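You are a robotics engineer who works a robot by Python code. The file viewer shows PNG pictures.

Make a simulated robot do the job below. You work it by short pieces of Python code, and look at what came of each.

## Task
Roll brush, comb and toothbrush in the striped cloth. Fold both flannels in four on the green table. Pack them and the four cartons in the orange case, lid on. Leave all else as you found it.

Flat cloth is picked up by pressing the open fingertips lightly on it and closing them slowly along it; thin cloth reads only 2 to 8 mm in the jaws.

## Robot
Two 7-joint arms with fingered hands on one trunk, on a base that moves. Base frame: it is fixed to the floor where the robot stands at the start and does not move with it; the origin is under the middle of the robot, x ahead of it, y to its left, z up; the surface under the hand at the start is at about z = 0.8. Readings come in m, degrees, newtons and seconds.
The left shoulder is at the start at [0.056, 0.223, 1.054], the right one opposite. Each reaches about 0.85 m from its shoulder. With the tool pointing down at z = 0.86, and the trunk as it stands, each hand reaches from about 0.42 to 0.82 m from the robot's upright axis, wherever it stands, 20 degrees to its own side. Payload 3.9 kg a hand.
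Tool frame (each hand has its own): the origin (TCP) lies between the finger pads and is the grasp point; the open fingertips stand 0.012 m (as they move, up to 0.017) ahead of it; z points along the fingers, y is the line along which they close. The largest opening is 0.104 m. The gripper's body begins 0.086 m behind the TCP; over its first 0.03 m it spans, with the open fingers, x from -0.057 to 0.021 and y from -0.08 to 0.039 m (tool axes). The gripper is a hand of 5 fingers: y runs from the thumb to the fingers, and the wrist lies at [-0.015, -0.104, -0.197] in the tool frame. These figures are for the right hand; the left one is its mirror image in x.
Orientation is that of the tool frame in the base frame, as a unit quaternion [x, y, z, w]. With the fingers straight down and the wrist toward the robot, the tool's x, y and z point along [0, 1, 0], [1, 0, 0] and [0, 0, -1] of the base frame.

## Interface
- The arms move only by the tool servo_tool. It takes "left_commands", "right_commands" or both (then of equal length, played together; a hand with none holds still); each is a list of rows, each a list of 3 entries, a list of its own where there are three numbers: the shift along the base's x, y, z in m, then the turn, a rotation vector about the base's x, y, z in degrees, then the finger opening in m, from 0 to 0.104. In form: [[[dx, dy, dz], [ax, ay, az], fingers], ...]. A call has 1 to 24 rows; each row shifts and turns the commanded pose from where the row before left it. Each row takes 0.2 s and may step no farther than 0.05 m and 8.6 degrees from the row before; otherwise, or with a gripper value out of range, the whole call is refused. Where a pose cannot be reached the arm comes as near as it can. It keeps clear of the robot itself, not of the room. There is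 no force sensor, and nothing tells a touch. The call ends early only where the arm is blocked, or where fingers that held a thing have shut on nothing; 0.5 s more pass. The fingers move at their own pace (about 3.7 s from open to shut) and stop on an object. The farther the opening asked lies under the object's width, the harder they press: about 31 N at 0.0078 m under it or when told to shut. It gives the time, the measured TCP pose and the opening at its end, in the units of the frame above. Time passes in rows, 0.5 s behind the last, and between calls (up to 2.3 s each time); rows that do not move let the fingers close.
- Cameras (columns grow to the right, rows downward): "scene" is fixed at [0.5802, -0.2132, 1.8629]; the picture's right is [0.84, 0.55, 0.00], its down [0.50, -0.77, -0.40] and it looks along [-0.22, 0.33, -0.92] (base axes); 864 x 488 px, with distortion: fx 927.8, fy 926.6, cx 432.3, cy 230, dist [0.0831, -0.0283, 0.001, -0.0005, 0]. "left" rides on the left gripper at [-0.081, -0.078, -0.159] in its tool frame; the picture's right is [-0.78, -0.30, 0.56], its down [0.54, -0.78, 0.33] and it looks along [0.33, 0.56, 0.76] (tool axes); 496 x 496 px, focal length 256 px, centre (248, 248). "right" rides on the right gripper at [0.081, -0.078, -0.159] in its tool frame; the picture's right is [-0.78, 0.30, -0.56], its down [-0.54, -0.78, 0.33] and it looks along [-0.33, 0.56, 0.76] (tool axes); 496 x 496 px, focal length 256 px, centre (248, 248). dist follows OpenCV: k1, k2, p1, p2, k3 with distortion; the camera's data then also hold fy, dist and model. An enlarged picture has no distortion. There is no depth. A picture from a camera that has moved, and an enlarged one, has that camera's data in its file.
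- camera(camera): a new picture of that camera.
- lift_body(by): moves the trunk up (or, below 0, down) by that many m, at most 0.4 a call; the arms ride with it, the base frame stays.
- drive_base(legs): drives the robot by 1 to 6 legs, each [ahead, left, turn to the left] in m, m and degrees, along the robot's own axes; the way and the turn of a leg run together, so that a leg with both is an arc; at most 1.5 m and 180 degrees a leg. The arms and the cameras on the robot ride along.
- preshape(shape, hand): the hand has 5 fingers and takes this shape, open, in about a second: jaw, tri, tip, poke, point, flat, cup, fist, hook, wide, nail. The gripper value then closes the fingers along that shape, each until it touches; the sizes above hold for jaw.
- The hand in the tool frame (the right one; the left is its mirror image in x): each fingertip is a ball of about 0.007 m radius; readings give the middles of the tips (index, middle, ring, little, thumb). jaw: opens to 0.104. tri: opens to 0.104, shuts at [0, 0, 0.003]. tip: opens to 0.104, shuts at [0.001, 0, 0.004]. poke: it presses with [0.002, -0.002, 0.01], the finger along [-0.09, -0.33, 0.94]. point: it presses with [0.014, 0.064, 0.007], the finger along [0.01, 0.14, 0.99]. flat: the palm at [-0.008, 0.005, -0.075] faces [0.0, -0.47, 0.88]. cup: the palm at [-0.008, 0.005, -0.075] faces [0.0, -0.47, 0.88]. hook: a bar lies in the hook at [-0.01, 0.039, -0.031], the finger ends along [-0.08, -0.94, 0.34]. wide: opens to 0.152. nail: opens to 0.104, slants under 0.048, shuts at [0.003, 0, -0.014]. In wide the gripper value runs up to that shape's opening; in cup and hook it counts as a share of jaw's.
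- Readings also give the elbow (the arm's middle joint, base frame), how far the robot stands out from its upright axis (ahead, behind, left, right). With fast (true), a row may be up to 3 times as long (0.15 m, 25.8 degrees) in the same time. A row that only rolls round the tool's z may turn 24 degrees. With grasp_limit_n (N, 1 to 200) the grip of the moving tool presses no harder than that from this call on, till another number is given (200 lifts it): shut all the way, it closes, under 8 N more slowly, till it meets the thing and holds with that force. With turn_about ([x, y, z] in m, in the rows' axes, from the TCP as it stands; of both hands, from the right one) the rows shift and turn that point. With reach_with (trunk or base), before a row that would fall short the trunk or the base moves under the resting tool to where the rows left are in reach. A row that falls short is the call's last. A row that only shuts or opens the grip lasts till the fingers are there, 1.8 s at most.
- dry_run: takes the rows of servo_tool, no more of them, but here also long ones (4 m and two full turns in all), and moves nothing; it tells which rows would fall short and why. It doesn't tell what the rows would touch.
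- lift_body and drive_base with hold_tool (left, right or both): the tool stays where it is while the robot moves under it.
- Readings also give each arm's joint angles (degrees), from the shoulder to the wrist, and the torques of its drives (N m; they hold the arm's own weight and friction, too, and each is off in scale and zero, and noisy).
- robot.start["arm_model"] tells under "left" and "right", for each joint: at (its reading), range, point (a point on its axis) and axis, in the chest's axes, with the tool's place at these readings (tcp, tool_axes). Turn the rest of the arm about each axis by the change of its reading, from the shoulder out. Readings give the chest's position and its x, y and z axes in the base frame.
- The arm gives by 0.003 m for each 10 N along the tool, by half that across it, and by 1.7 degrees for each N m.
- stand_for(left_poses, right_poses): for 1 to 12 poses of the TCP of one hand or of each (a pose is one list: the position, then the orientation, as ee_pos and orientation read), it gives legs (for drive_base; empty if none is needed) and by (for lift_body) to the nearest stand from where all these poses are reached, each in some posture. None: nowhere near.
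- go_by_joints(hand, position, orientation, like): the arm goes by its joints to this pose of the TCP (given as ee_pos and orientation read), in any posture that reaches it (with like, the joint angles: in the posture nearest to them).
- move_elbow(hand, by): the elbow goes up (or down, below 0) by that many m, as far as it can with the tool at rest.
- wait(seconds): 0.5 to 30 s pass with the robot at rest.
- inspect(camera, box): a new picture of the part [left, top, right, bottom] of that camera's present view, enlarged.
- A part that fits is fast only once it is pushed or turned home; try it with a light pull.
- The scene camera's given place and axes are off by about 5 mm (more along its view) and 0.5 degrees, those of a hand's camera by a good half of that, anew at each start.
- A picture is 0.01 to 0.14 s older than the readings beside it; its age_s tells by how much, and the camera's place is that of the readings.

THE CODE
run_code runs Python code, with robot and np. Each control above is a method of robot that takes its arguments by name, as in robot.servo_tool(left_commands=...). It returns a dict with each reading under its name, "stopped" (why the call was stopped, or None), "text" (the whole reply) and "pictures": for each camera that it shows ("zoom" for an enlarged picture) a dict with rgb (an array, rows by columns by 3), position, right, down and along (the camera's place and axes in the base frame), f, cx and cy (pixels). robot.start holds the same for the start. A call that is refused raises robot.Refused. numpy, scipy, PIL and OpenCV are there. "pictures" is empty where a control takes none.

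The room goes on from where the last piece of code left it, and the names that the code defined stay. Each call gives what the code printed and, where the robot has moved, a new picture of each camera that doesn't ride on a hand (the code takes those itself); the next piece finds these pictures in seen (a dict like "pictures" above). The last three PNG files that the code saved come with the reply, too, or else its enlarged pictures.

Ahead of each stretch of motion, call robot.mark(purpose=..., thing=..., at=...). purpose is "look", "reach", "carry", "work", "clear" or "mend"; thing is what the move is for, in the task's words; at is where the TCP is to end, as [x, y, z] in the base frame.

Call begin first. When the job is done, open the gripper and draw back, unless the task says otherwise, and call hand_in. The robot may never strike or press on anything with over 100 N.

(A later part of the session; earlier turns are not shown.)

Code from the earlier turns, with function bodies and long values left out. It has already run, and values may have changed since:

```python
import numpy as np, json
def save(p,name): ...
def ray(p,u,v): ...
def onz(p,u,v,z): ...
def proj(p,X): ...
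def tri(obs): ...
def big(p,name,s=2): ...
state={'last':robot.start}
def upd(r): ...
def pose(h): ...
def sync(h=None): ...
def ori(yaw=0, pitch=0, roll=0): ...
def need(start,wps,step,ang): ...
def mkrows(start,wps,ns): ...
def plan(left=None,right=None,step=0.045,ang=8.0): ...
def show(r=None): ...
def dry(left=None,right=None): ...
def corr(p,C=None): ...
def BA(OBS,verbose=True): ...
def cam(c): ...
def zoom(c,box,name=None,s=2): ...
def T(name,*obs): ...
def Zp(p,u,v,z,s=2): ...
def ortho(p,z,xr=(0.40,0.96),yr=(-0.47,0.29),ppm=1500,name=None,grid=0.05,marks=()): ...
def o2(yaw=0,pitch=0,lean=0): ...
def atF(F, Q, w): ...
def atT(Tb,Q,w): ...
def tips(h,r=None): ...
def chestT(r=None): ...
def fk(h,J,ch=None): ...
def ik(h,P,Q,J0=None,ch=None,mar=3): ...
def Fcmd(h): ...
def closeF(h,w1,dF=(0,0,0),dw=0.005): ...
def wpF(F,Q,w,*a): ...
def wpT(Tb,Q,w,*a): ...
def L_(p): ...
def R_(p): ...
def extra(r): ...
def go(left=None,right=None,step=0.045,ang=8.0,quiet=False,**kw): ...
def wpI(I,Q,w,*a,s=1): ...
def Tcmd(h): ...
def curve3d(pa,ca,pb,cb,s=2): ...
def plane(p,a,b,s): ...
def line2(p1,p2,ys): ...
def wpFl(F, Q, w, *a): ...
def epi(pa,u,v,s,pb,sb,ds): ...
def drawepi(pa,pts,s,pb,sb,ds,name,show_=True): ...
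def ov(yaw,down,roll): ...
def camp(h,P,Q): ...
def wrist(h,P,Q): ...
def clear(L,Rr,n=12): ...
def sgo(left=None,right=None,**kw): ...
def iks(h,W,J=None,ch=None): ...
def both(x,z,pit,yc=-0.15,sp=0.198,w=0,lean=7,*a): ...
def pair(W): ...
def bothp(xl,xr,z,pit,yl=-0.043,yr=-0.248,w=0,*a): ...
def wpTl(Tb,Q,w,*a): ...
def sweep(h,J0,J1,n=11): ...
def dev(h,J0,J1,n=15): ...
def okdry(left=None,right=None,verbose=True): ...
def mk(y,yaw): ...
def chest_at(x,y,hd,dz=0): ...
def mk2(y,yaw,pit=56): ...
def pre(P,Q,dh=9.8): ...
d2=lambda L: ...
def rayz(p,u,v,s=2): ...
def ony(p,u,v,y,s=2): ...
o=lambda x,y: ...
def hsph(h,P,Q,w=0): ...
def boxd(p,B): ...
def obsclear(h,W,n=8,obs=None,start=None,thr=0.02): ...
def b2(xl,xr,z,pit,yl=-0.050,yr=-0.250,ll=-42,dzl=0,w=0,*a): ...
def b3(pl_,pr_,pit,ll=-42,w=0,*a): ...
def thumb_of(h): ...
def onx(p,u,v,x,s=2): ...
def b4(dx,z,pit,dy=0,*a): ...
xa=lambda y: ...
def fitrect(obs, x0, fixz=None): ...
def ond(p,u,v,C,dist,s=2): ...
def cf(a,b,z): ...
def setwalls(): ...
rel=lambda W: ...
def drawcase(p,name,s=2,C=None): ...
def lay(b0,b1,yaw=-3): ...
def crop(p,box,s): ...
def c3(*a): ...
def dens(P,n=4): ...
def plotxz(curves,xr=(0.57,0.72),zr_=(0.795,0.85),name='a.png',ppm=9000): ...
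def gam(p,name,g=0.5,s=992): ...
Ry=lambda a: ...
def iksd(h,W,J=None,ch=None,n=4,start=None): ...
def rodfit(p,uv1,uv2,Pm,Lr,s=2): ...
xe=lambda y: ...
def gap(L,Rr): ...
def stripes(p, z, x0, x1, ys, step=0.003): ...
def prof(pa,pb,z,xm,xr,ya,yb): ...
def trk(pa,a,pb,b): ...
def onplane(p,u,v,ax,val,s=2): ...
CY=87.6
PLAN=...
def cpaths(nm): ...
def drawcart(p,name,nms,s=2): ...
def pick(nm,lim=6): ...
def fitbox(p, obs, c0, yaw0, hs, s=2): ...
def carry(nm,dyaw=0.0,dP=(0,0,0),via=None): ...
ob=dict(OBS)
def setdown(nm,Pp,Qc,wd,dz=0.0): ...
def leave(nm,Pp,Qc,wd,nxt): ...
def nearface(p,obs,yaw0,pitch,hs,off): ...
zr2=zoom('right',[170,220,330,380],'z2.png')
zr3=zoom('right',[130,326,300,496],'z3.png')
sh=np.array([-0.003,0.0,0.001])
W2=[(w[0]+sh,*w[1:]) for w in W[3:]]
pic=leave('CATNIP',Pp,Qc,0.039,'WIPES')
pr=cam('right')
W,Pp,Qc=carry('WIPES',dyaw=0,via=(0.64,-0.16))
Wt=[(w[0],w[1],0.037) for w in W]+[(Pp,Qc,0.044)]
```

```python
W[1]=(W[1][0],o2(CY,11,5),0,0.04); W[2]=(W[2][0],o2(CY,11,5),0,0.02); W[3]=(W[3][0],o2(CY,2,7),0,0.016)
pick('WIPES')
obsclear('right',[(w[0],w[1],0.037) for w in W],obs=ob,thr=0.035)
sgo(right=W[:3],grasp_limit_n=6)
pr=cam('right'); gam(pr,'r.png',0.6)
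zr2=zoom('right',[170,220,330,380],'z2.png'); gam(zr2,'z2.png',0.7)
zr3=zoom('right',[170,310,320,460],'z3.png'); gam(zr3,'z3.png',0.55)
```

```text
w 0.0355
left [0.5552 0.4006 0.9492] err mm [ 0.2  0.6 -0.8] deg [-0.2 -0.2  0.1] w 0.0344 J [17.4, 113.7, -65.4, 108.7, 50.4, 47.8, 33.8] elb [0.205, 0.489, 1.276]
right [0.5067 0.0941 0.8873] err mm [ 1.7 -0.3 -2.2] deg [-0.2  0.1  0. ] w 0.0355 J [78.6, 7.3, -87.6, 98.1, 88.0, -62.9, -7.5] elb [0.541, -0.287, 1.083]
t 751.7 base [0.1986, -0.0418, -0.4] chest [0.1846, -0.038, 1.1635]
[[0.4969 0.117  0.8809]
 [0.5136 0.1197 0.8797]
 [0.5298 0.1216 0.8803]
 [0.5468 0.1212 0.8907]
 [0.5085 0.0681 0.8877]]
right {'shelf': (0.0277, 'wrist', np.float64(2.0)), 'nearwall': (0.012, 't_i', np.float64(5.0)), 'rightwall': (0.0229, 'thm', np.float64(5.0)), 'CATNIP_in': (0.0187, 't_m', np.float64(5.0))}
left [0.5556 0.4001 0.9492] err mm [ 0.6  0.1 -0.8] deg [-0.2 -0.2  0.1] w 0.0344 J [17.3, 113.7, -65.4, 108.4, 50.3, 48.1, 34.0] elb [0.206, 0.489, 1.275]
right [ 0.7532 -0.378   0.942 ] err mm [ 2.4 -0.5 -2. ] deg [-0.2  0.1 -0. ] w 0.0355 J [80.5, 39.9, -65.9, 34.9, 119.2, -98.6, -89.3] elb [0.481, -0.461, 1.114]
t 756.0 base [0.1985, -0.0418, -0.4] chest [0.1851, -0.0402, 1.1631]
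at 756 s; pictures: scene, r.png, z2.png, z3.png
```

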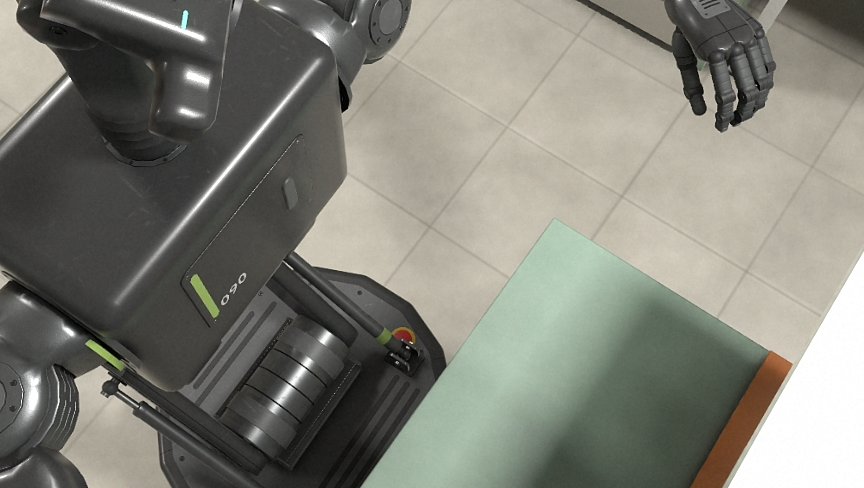

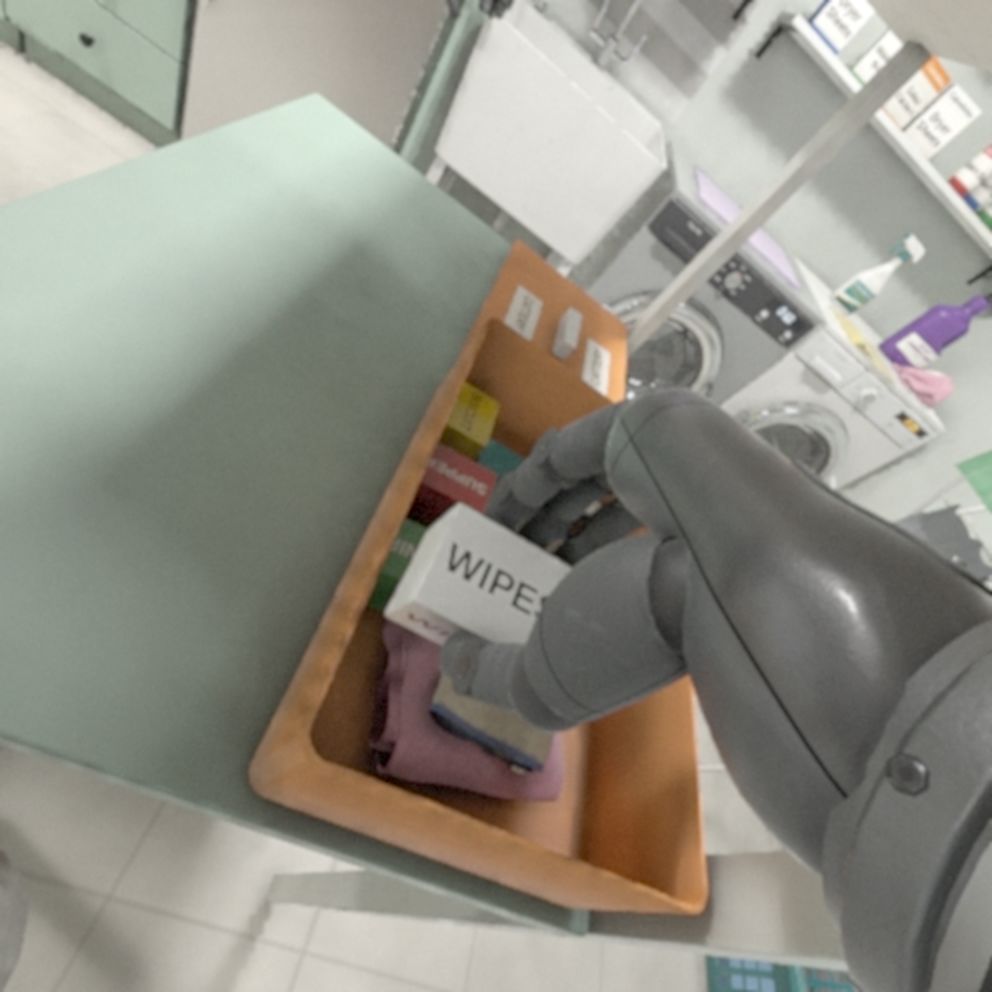

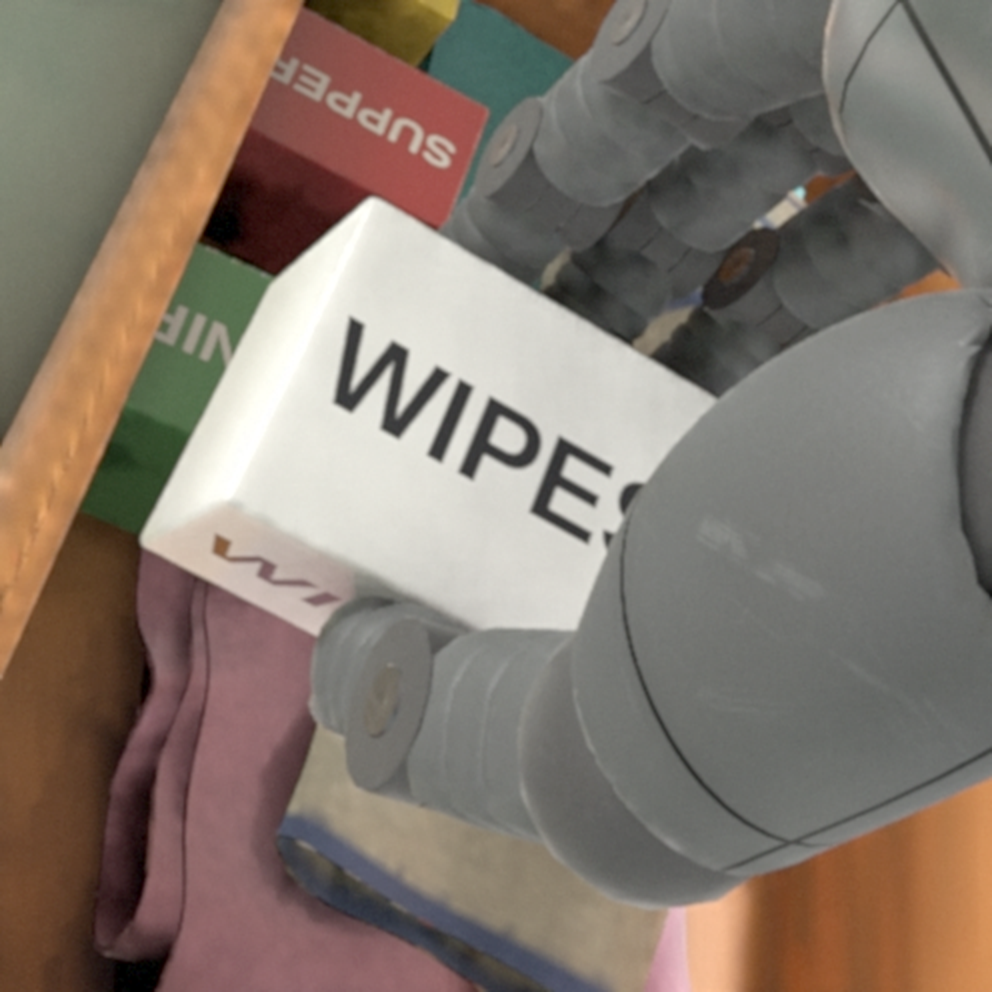

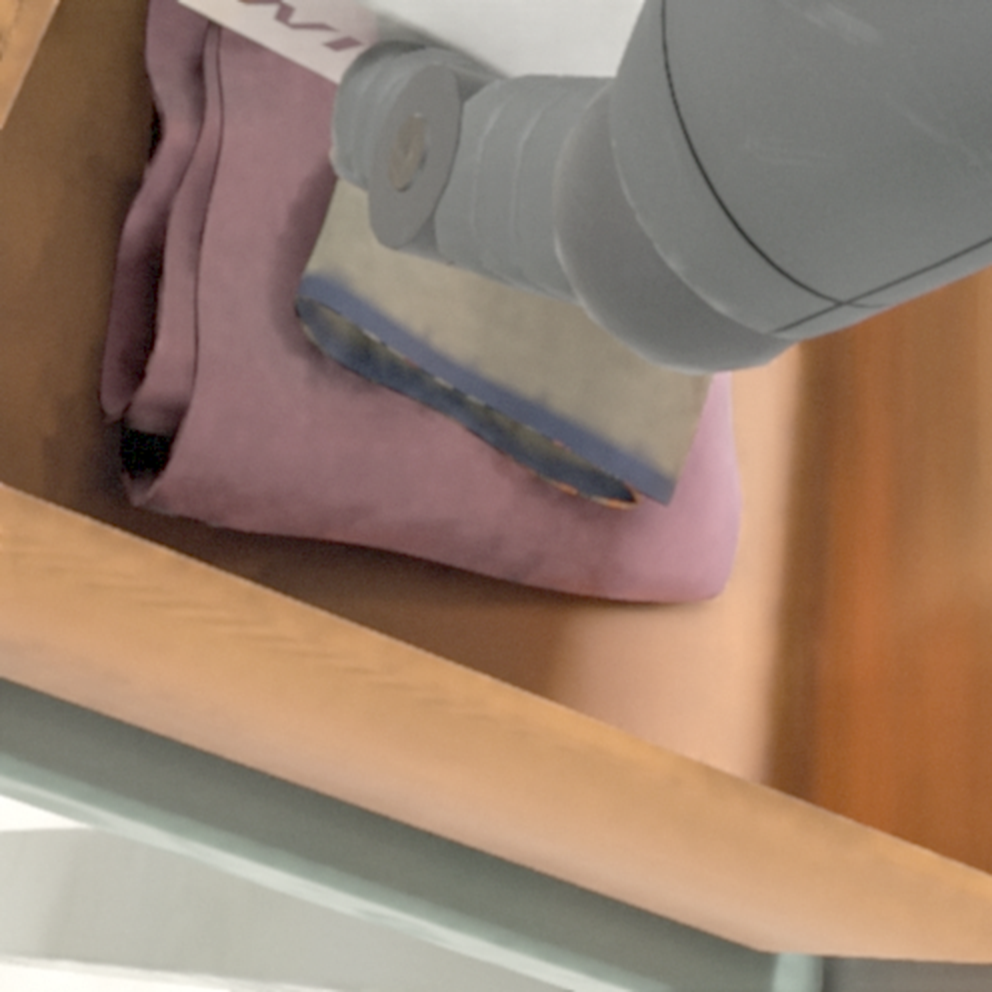

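```python
print(W); print(Pp,Qc); show()
```

```text
[(array([ 0.64 , -0.16 ,  0.942]), Rotation.from_matrix(array([[-0.9877, -0.0478, -0.1491],
                            [-0.0773,  0.977 ,  0.1988],
                            [ 0.1361,  0.2079, -0.9686]])), 0, 0.04), (array([ 0.7308, -0.3525,  0.946 ]), Rotation.from_matrix(array([[-0.996 ,  0.0411, -0.0791],
                            [ 0.0251,  0.9808,  0.1936],
                            [ 0.0856,  0.1908, -0.9779]])), 0, 0.04), (array([ 0.7508, -0.3775,  0.944 ]), Rotation.from_matrix(array([[-0.996 ,  0.0411, -0.0791],
                            [ 0.0251,  0.9808,  0.1936],
                            [ 0.0856,  0.1908, -0.9779]])), 0, 0.02), (array([ 0.7498, -0.3775,  0.905 ]), Rotation.from_matrix(array([[-0.9919,  0.0419, -0.1203],
                            [ 0.0373,  0.9985,  0.0397],
                            [ 0.1218,  0.0349, -0.9919]])), 0, 0.016), (array([ 0.7488, -0.3775,  0.872 ]), Rotation.from_matrix(array([[-0.9888,  0.0416, -0.1434],
                            [ 0.056 ,  0.9936, -0.0976],
                            [ 0.1384, -0.1045, -0.9848]])), 0, 0.014)]
[ 0.7478 -0.3775  0.842 ] Rotation.from_matrix(array([[-0.9888,  0.0416, -0.1434],
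                            [ 0.056 ,  0.9936, -0.0976],
                            [ 0.1384, -0.1045, -0.9848]]))
left [0.5556 0.4001 0.9492] err mm [ 0.6  0.1 -0.8] deg [-0.2 -0.2  0.1] w 0.0344 J [17.3, 113.7, -65.4, 108.4, 50.3, 48.1, 34.0] elb [0.206, 0.489, 1.275]
right [ 0.7532 -0.378   0.942 ] err mm [ 2.4 -0.5 -2. ] deg [-0.2  0.1 -0. ] w 0.0355 J [80.5, 39.9, -65.9, 34.9, 119.2, -98.6, -89.3] elb [0.481, -0.461, 1.114]
t 756.0 base [0.1985, -0.0418, -0.4] chest [0.1851, -0.0402, 1.1631]
at 756 s; pictures: none, as the robot has not moved
```

```python
nearface(zr2,[((-1,1,1),(372,196)),((-1,-1,1),(232,500)),((-1,-1,-1),(140,541)),((-1,1,-1),(272,280))],CY-90,-6,np.array([0.0275,0.0195,0.0213]),0.005)
pr=cam('right'); gam(pr,'a.png',0.8)
ps=cam('scene'); big(ps,'b.png')
```

```text
shift from plan [-0.0013 -0.0007 -0.    ] turn [ 0.9  0.2 -0.2] res [ 1.2  0.5 -0.5 -0.2  3.7 -2.5 -3.1  2.4] case coords [-0.0617 -0.0991  0.9302]
at 756 s; pictures: a.png, b.png
```

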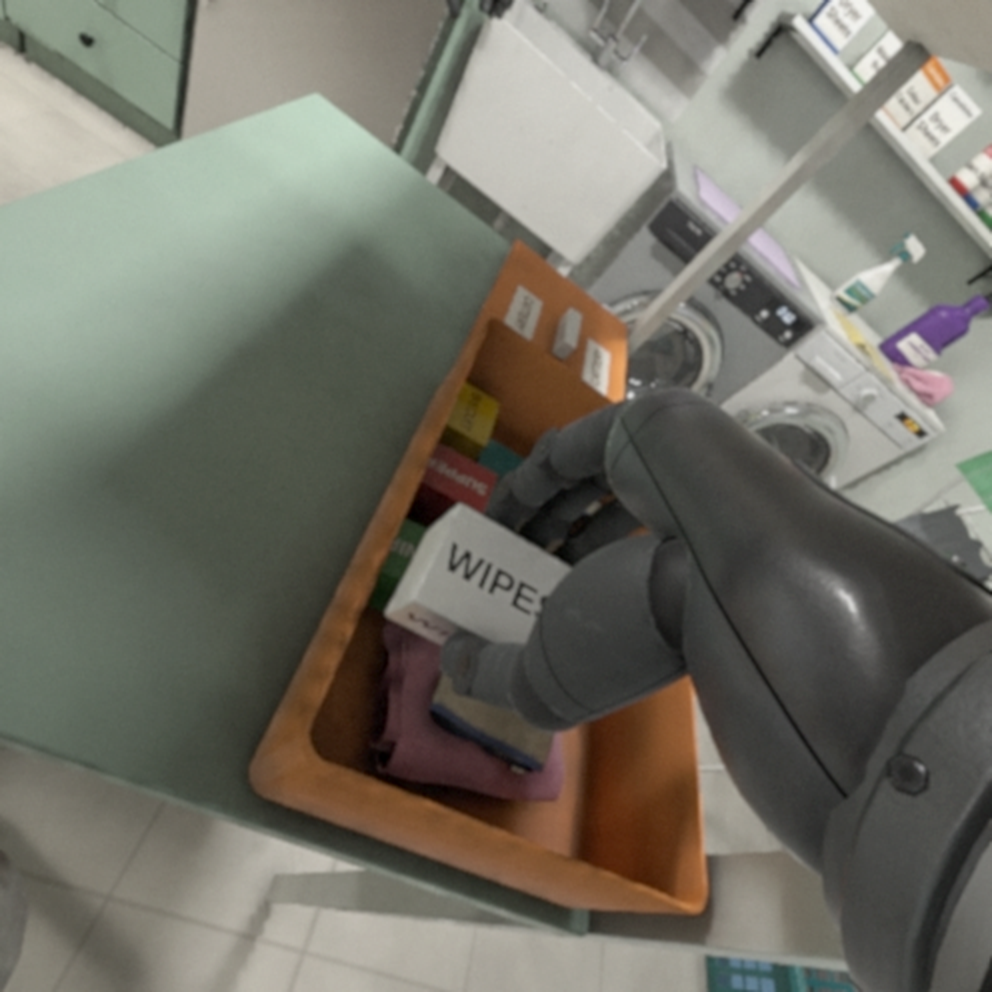

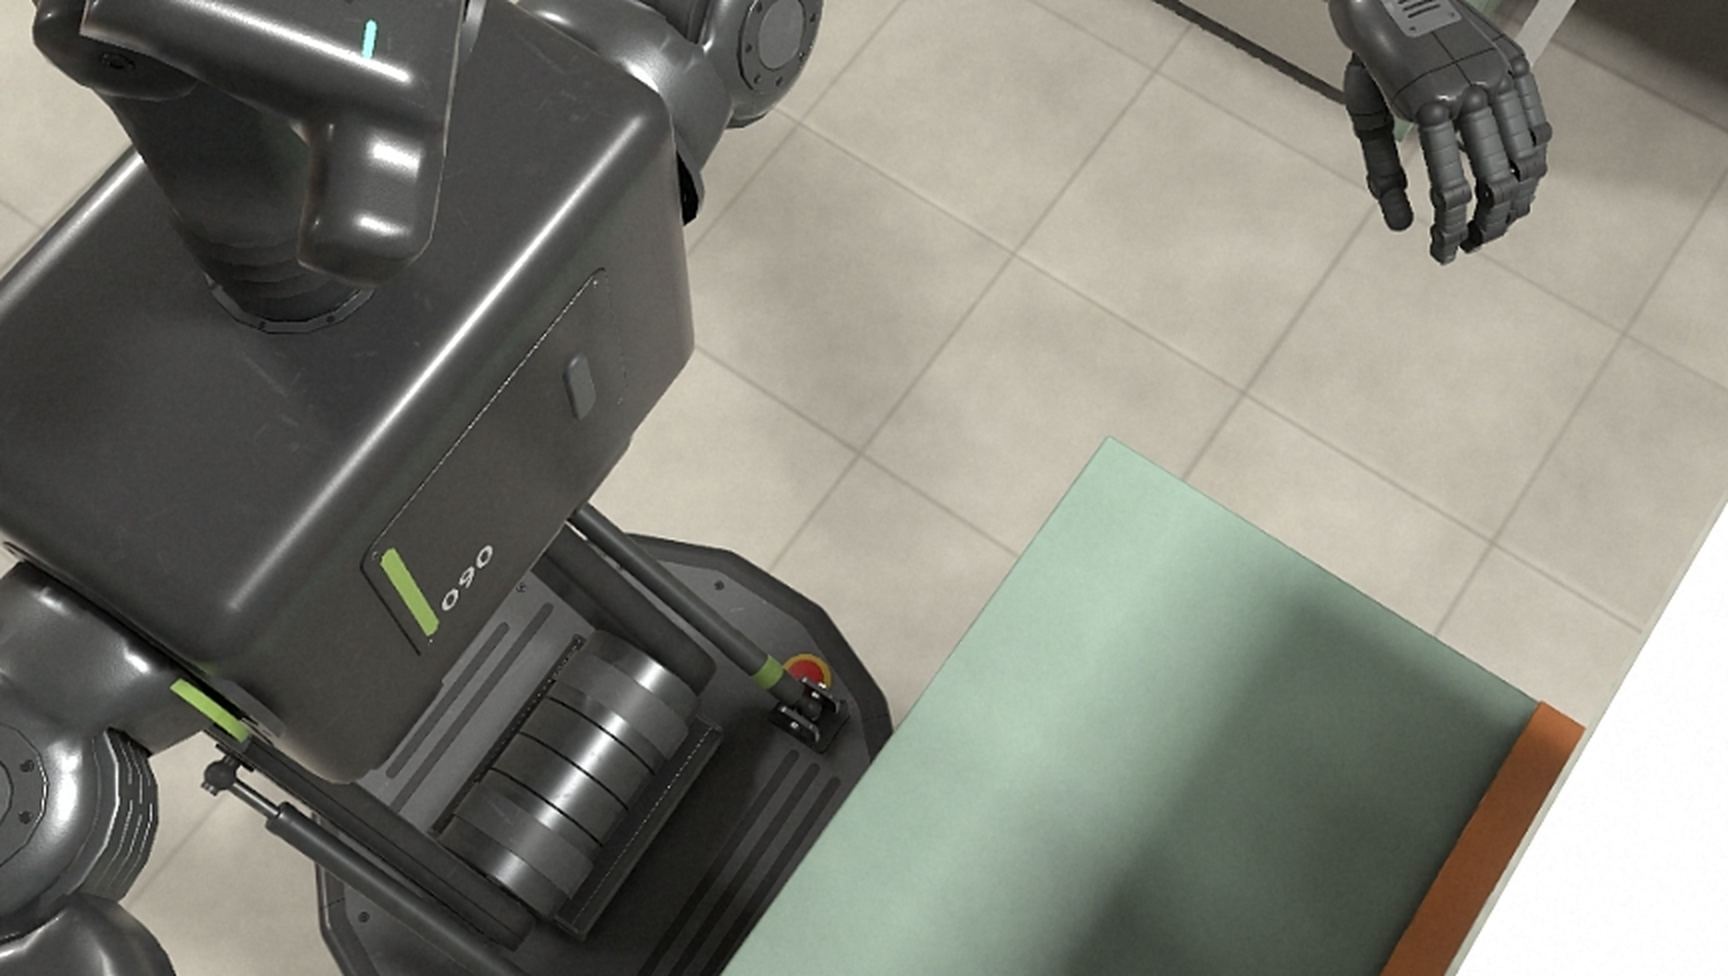

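```python
sh=np.array([-0.0015,0,0.002]); W2=[(w[0]+sh,*w[1:]) for w in W[3:]]; Pp=Pp+sh
robot.mark(purpose='carry',thing='WIPES carton',at=Pp.round(3).tolist())
go(right=W2+[(Pp+[0,0,0.01],Qc,0,0.012),(Pp,Qc,0,0.005)],grasp_limit_n=6)
pr=cam('right'); gam(pr,'a.png',0.7)
```

```text
left [0.5558 0.4003 0.9491] err mm [ 0.8  0.3 -0.9] deg [-0.2 -0.2  0.1] w 0.0344 J [17.4, 113.8, -65.4, 108.5, 50.3, 48.1, 34.1] elb [0.206, 0.489, 1.275]
right [ 0.7486 -0.3772  0.8419] err mm [ 2.3  0.3 -2.1] deg [-0.   0.   0.2] w 0.0353 J [76.1, 36.7, -74.7, 38.3, 109.1, -88.8, -86.7] elb [0.487, -0.446, 1.088]
t 758.9 base [0.1986, -0.0418, -0.4] chest [0.1854, -0.0401, 1.1626]
at 759 s; pictures: scene, a.png
```

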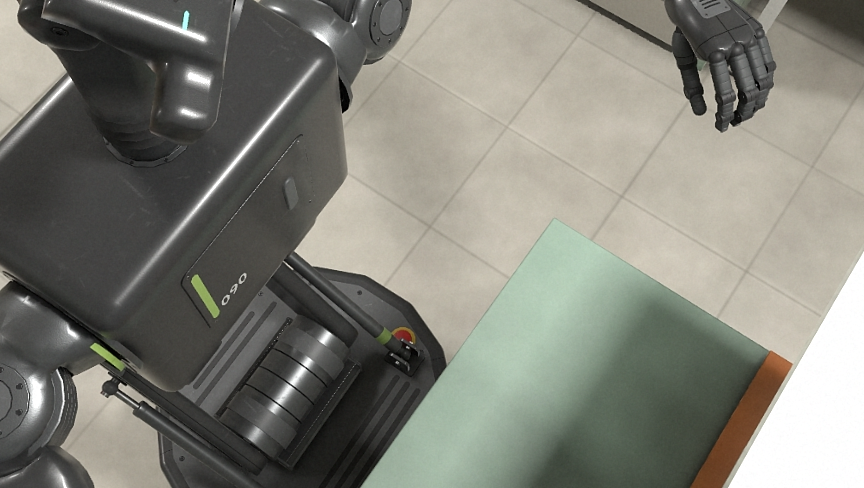

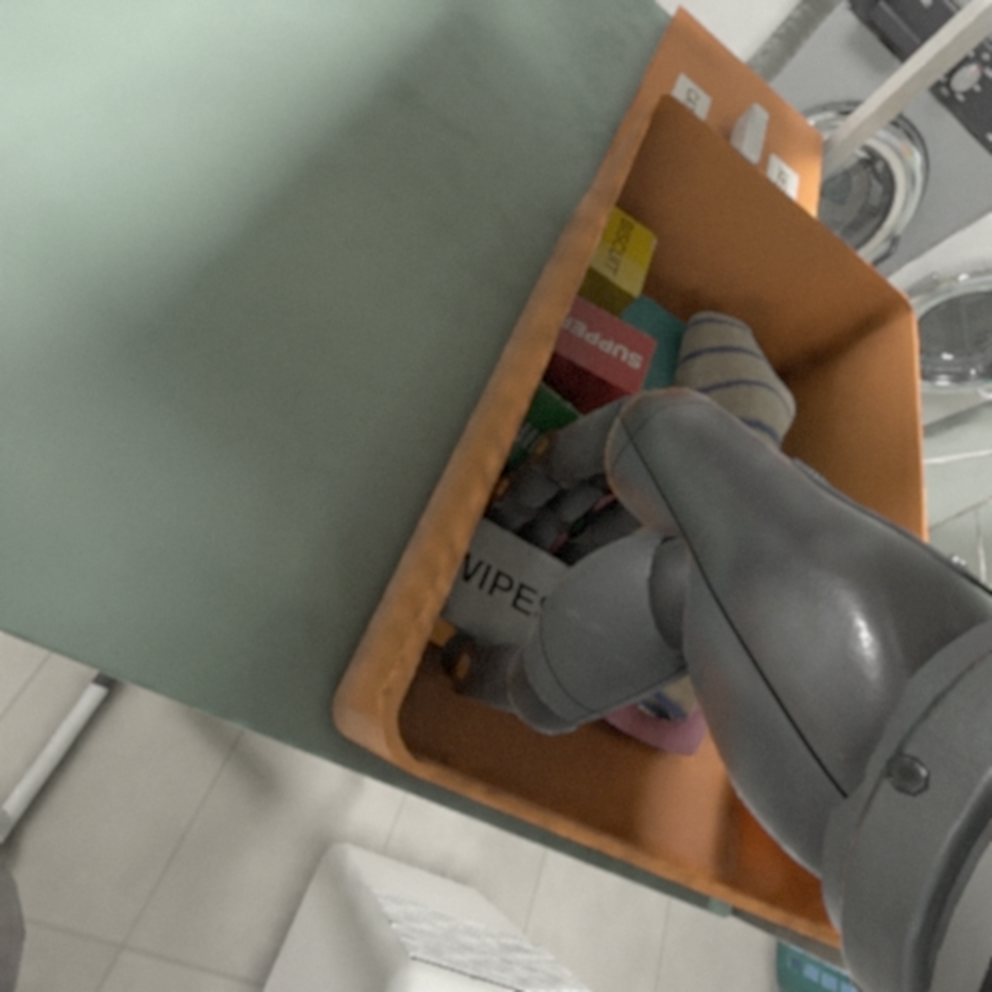

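```python
pk=leave('WIPES',Pp,Qc,0.039,None); show(); gam(pk,'a.png',0.7)
zk=zoom('right',[150,120,400,420],'b.png')
```

```text
left [0.5557 0.4002 0.9492] err mm [ 0.7  0.2 -0.8] deg [-0.2 -0.2  0.1] w 0.0344 J [17.4, 113.7, -65.4, 108.5, 50.3, 48.1, 34.0] elb [0.206, 0.489, 1.275]
right [ 0.7506 -0.3723  0.9234] err mm [ 2.3  0.2 -1.6] deg [0.  0.1 0.1] w 0.0433 J [79.6, 36.0, -65.2, 27.7, 118.2, -101.5, -91.9] elb [0.493, -0.443, 1.107]
t 762.3 base [0.1985, -0.0418, -0.4] chest [0.1852, -0.0401, 1.1627]
at 762 s; pictures: scene, a.png, b.png
```

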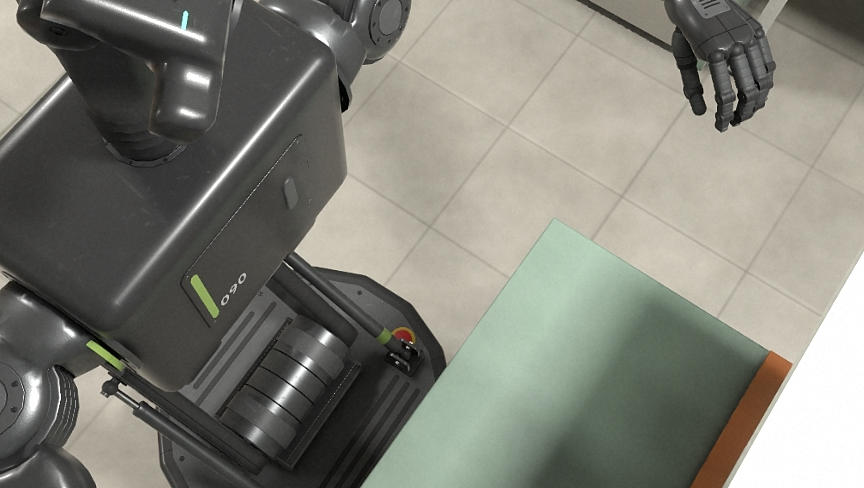

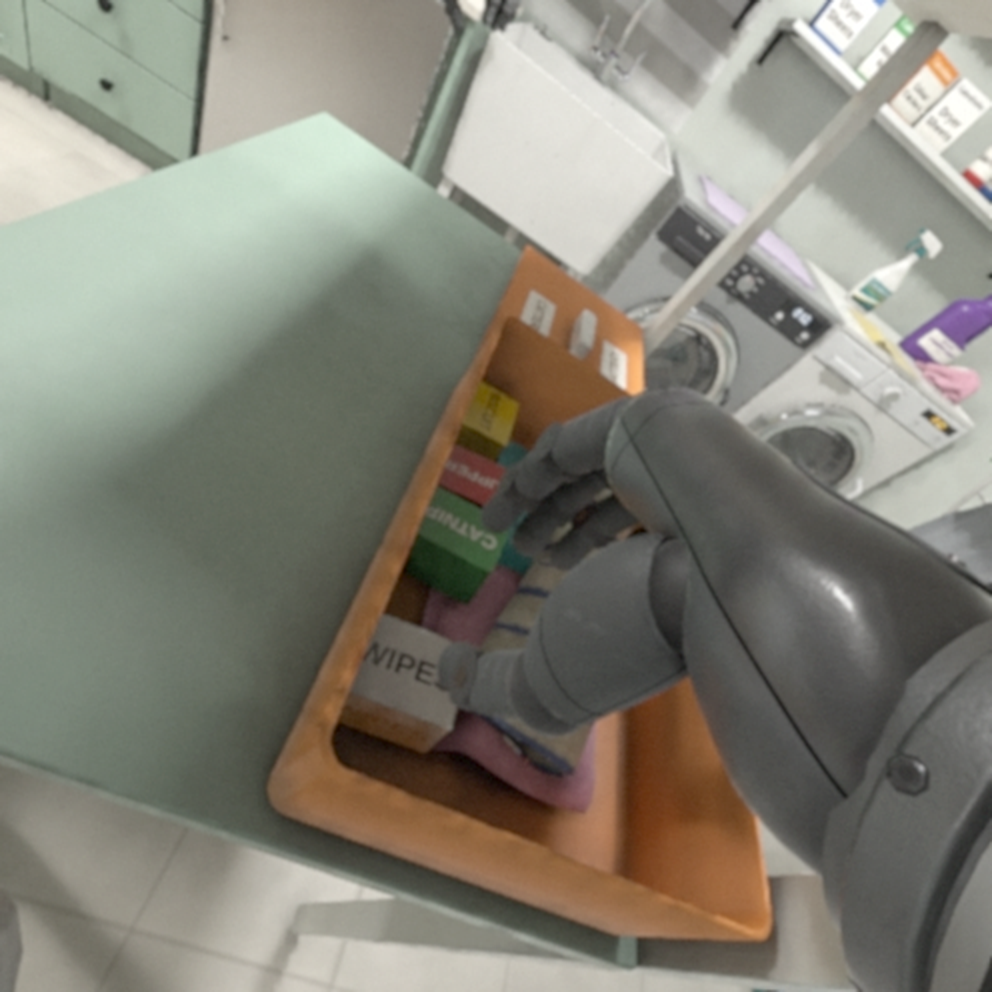

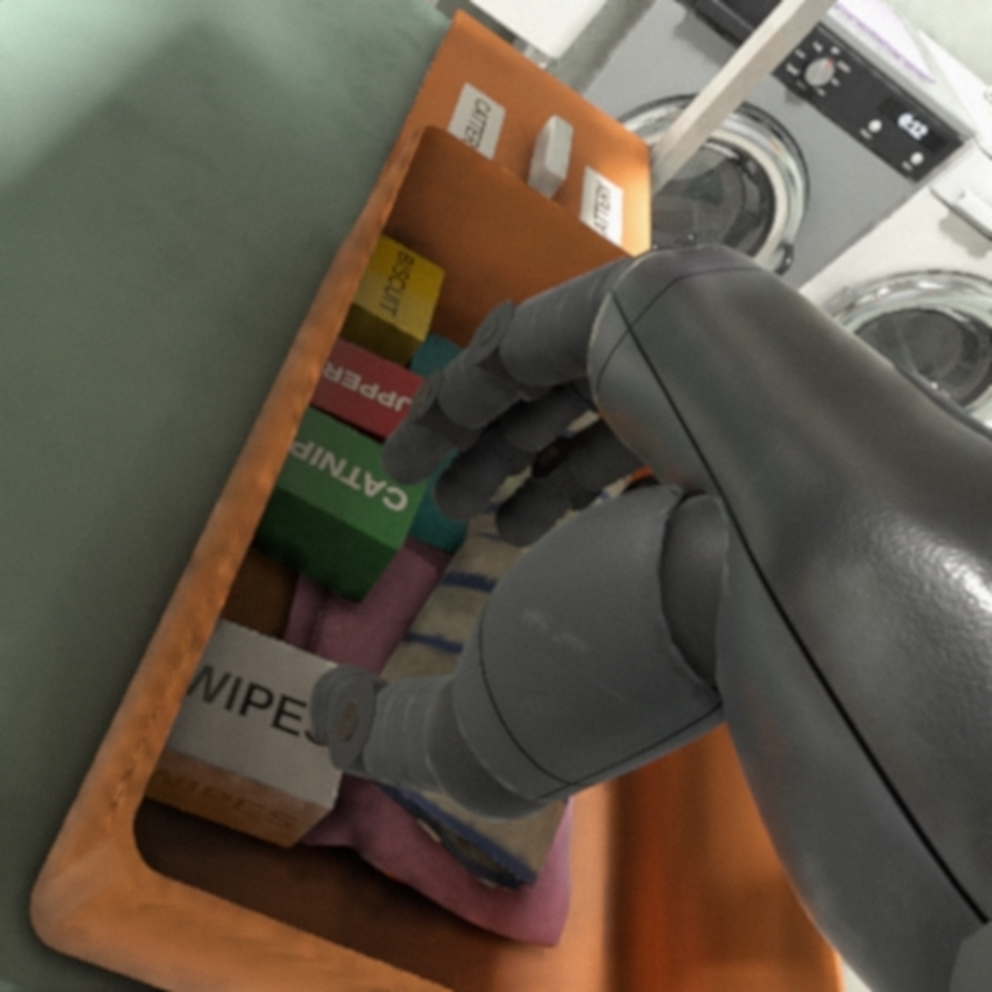

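```python
pl=cam('left'); gam(pl,'a.png',0.8)
zl1=zoom('right',[235,115,335,215],'b.png')
print(ob)
```

```text
{'table': ((0.6886, -0.1, 0.7795), (0.248, 0.35, 0.02), -2.2), 'shelf': ((0.835, -0.1, 1.203), (0.135, 0.39, 0.008), -2.2), 'board': ((0.3, -0.67, 0.845), (0.5, 0.2, 0.015), -2), 'nearwall': (array([ 0.7261, -0.2746,  0.8455]), (0.0015, 0.1637, 0.046), -2.4), 'farwall': (array([ 0.9209, -0.2828,  0.8455]), (0.0015, 0.1637, 0.046), -2.4), 'leftwall': (array([ 0.8303, -0.1166,  0.8455]), (0.099, 0.0015, 0.046), -2.4), 'rightwall': (array([ 0.8167, -0.4408,  0.8455]), (0.099, 0.0015, 0.046), -2.4), 'iron': ((0.63, -0.61, 0.93), (0.13, 0.06, 0.07), 0), 'BISCUIT_in': (array([ 0.7533, -0.1757,  0.8233]), (0.0275, 0.0195, 0.0213), 87.6), 'SUPPER_in': (array([ 0.7577, -0.2489,  0.828 ]), (0.0275, 0.0195, 0.0213), -2.4000000000000057), 'CATNIP_in': (array([ 0.757 , -0.3139,  0.826 ]), (0.0275, 0.0195, 0.0213), -2.4000000000000057)}
at 762 s; pictures: a.png, b.png
```

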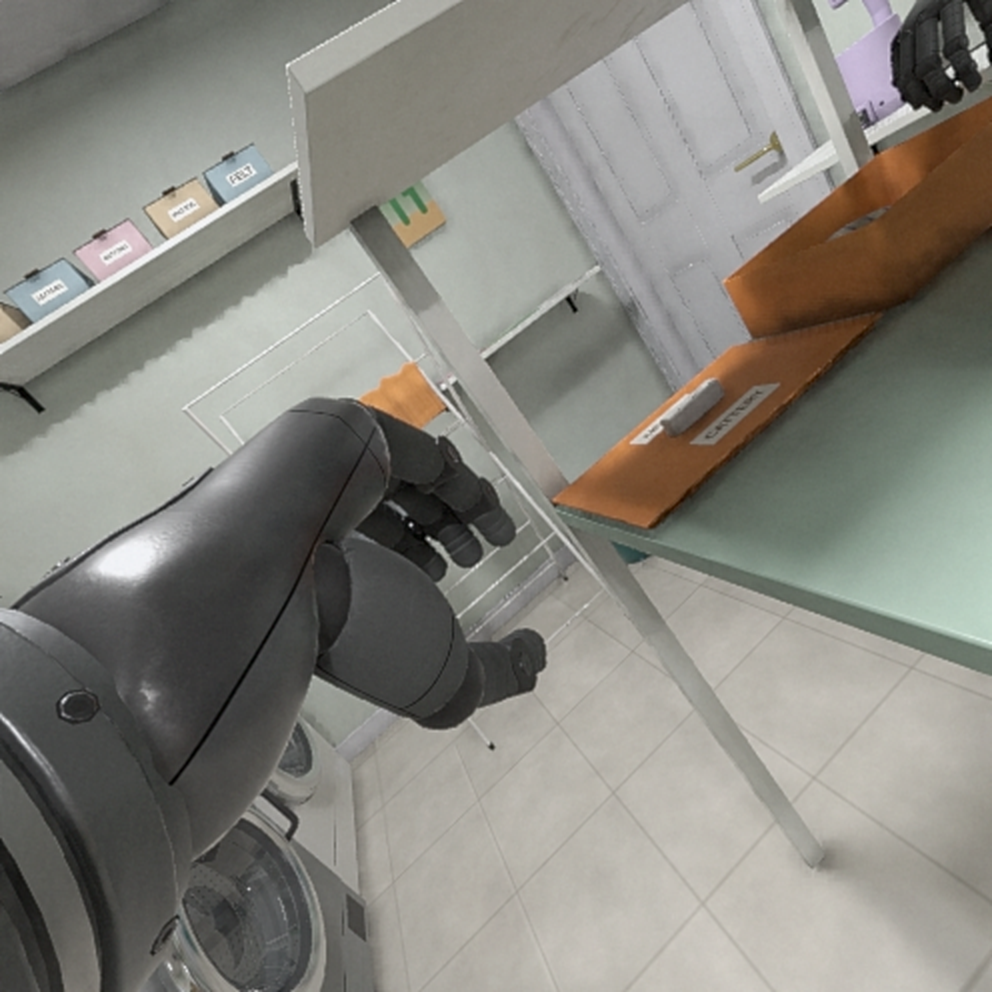

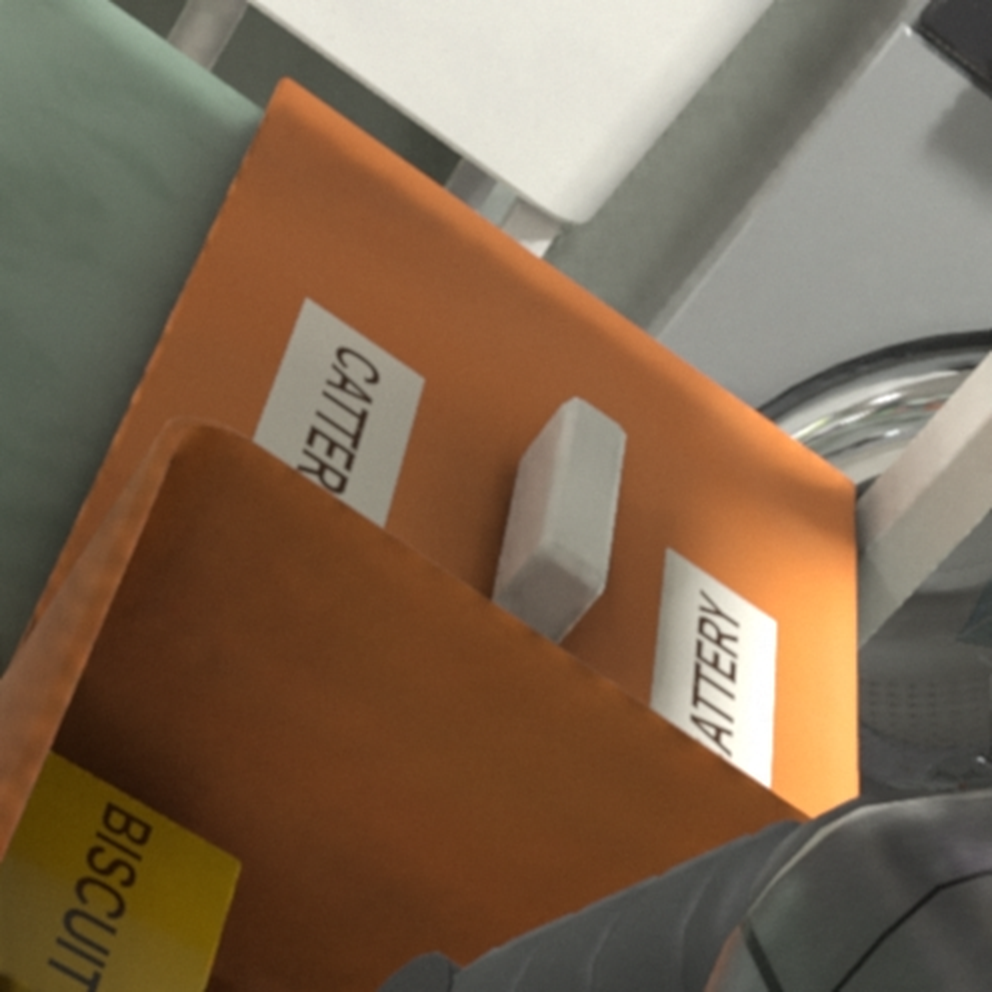

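```python
zl2=zoom('left',[270,130,450,310],'a.png')
zl3=zoom('left',[305,165,395,255],'b.png')
zl4=zoom('left',[270,215,355,300],'c.png')
```

```text
at 762 s; pictures: a.png, b.png, c.png
```

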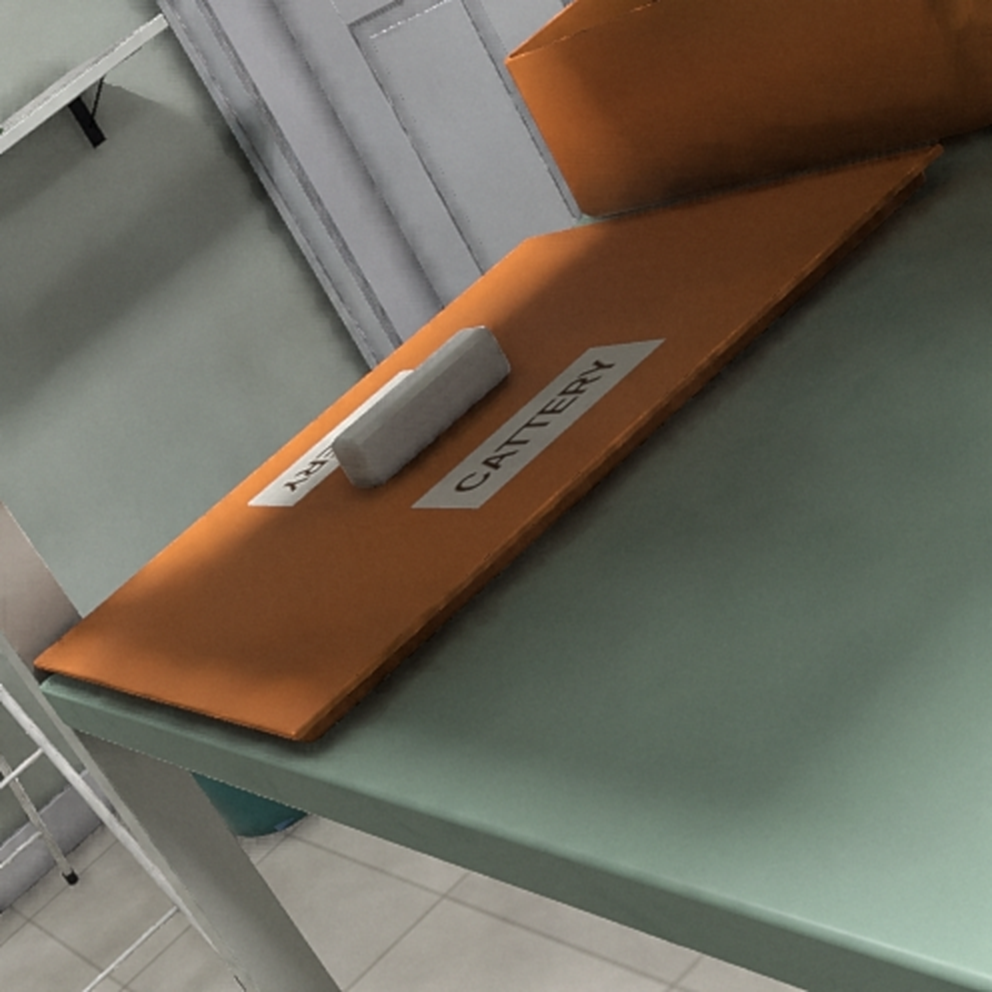

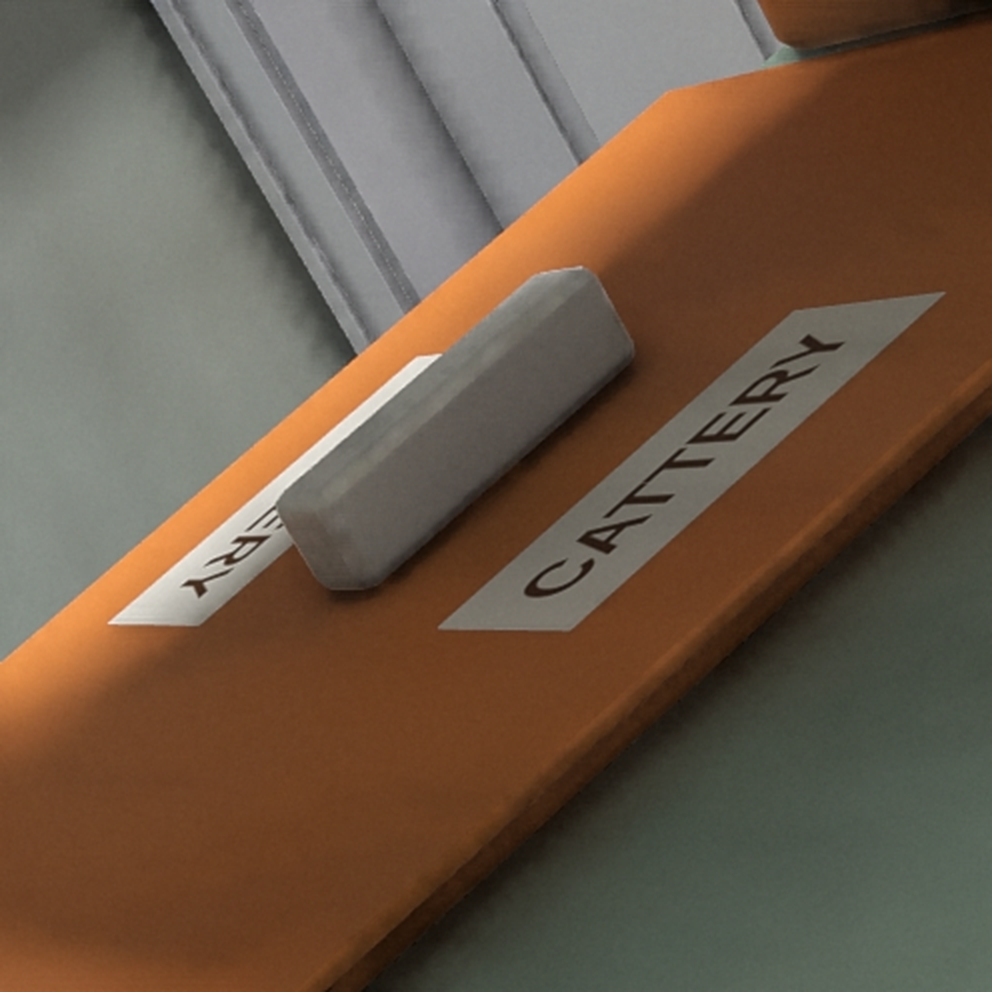

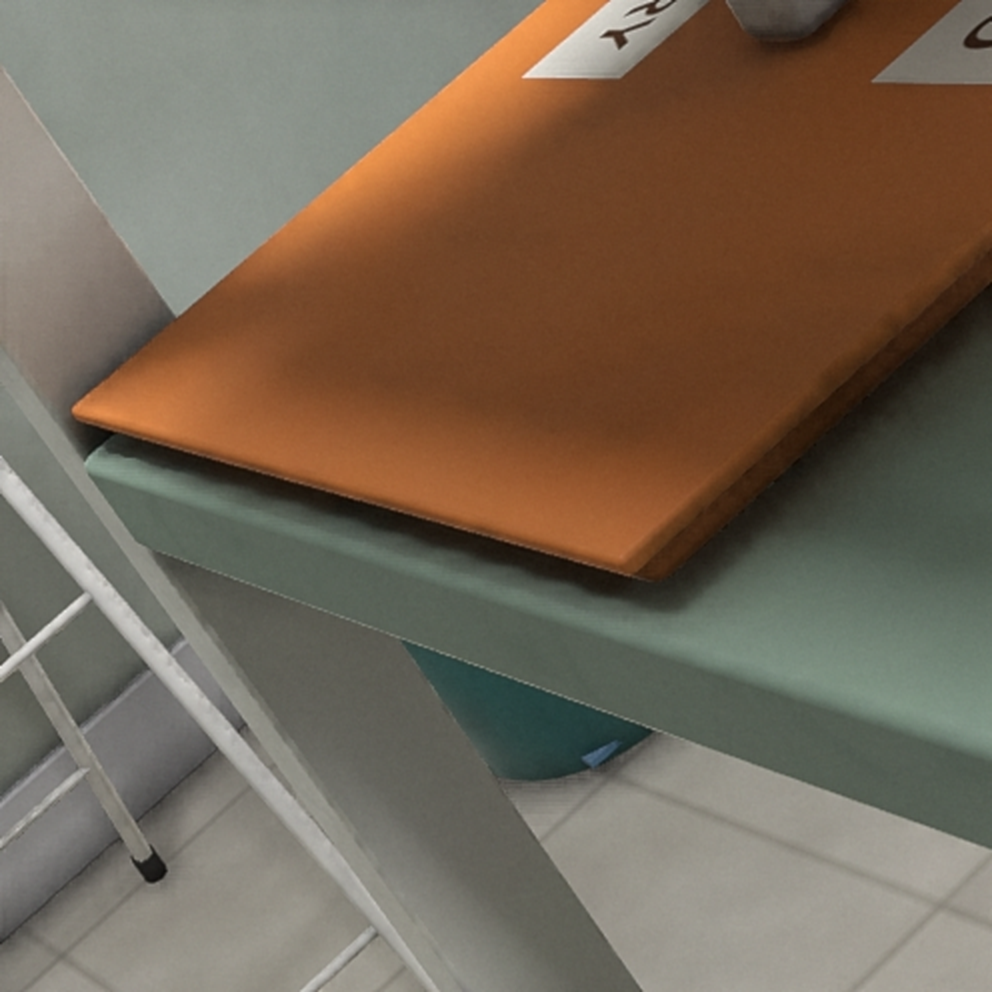

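```python
a1=T('nearlab NL',(zl1,306,297,1),(zl3,570,631,1))
a2=T('nearlab FL',(zl1,425,380,1),(zl3,438,629,1))
a3=T('farlab NL',(zl1,667,547,1),(zl3,197,626,1))
a4=T('farlab FL',(zl1,777,622,1),(zl3,107,624,1))
c1=T('lid NL',(zl1,286,76,1),(zl2,298,736,1))
c2=T('lid FL',(zl1,855,483,1),(zl2,34,663,1))
zt=np.mean([a1[2],a2[2],a3[2],a4[2]]); print(zt)
for nm,uv in (('nearlab NR',(945,292)),('nearlab FR',(794,311)),('farlab FR',(419,355)),('lid FR',(668,91))): print(nm,Zp(zl3,*uv,zt,1))
for nm,uv in (('lid NR',(940,146)),('lid FR',(527,239))): print(nm,Zp(zl2,*uv,zt,1))
h1=T('handle top NL',(zl1,577,398,1),(zl3,325,505,1))
h2=T('handle top FL',(zl1,626,432,1),(zl3,278,500,1))
h3=T('handle top NR',(zl1,545,545,1),(zl3,588,268,1))
h4=T('handle top FR',(zl1,605,580,1),(zl3,537,272,1))
```

```text
nearlab NL [0.8092 0.1248 0.7268] [[-179.8, 24.5], [-245.0, -142.7]]
nearlab FL [0.8836 0.1153 0.7168] [[-197.5, 33.9], [-216.9, -154.1]]
farlab NL [1.0553 0.1085 0.6965] [[-223.0, 41.8], [-162.9, -159.3]]
farlab FL [1.1413 0.1084 0.6876] [[-234.5, 40.7], [-144.4, -158.4]]
lid NL [0.7419 0.3441 0.7332] [[-197.1, 6.8], [-187.9, -167.5]]
lid FL [1.1739 0.3536 0.6495] [[-346.8, 3.7], [-93.7, -185.3]]
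0.7069375085531748
nearlab NR [ 0.6769 -0.021   0.7069]
nearlab FR [ 0.7183 -0.0119  0.7069]
farlab FR [0.8581 0.0161 0.7069]
lid FR [ 0.8697 -0.1898  0.7069]
lid NR [ 0.5503 -0.0961  0.7069]
lid FR [ 0.7043 -0.0264  0.7069]
handle top NL [0.9414 0.0814 0.7587] [[-217.6, 53.7], [-182.5, -153.0]]
handle top FL [0.9733 0.0776 0.7575] [[-220.2, 55.3], [-170.1, -151.4]]
handle top NR [ 0.9018 -0.0668  0.7691] [[-245.6, 48.0], [-191.7, -125.9]]
handle top FR [ 0.9297 -0.0721  0.7696] [[-253.2, 50.6], [-180.3, -129.7]]
at 762 s; pictures: none, as the robot has not moved
```

```python
print(zl1['rgb'].shape)
a1=T('nearlab NL',(zl1,306,297,2),(zl3,570,631,2))
a2=T('nearlab FL',(zl1,425,380,2),(zl3,438,629,2))
a3=T('farlab NL',(zl1,667,547,2),(zl3,197,626,2))
a4=T('farlab FL',(zl1,777,622,2),(zl3,107,624,2))
c1=T('lid NL',(zl1,286,76,2),(zl2,298,736,2))
c2=T('lid FL',(zl1,855,483,2),(zl2,34,663,2))
zt=np.mean([a1[2],a2[2],a3[2],a4[2]]); print(zt)
for nm,uv in (('nearlab NR',(945,292)),('nearlab FR',(794,311)),('farlab FR',(419,355)),('lid FR',(668,91))): print(nm,Zp(zl3,*uv,zt,2))
for nm,uv in (('lid NR',(940,146)),('lid FR',(527,239))): print(nm,Zp(zl2,*uv,zt,2))
h1=T('handle top NL',(zl1,577,398,2),(zl3,325,505,2))
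h2=T('handle top FL',(zl1,626,432,2),(zl3,278,500,2))
h3=T('handle top NR',(zl1,545,545,2),(zl3,588,268,2))
h4=T('handle top FR',(zl1,605,580,2),(zl3,537,272,2))
```

```text
(496, 496, 3)
nearlab NL [0.7715 0.1286 0.8134] [[2.5, -1.1], [3.3, 1.5]]
nearlab FL [0.8067 0.1269 0.8132] [[2.1, -1.0], [2.5, 1.3]]
farlab NL [0.8817 0.1247 0.8133] [[2.8, -1.5], [3.0, 1.8]]
farlab FL [0.9167 0.123  0.8134] [[2.3, -1.2], [2.3, 1.5]]
lid NL [0.7487 0.244  0.8118] [[1.0, -0.5], [0.7, 0.4]]
lid FL [0.948  0.2365 0.8119] [[2.1, -1.3], [1.1, 0.8]]
0.8133061339322003
nearlab NR [0.7703 0.0272 0.8133]
nearlab FR [0.805  0.0259 0.8133]
farlab FR [0.9157 0.0205 0.8133]
lid FR [ 0.9358 -0.0927  0.8133]
lid NR [ 0.736  -0.0829  0.8133]
lid FR [ 0.9352 -0.0921  0.8133]
handle top NL [0.8365 0.1144 0.8349] [[0.8, -0.4], [0.8, 0.4]]
handle top FL [0.8511 0.1129 0.8357] [[1.7, -0.9], [1.8, 1.1]]
handle top NR [0.8327 0.038  0.8355] [[2.9, -1.4], [3.0, 1.5]]
handle top FR [0.8478 0.0369 0.8364] [[1.8, -0.9], [1.8, 1.0]]
at 762 s; pictures: none, as the robot has not moved
```

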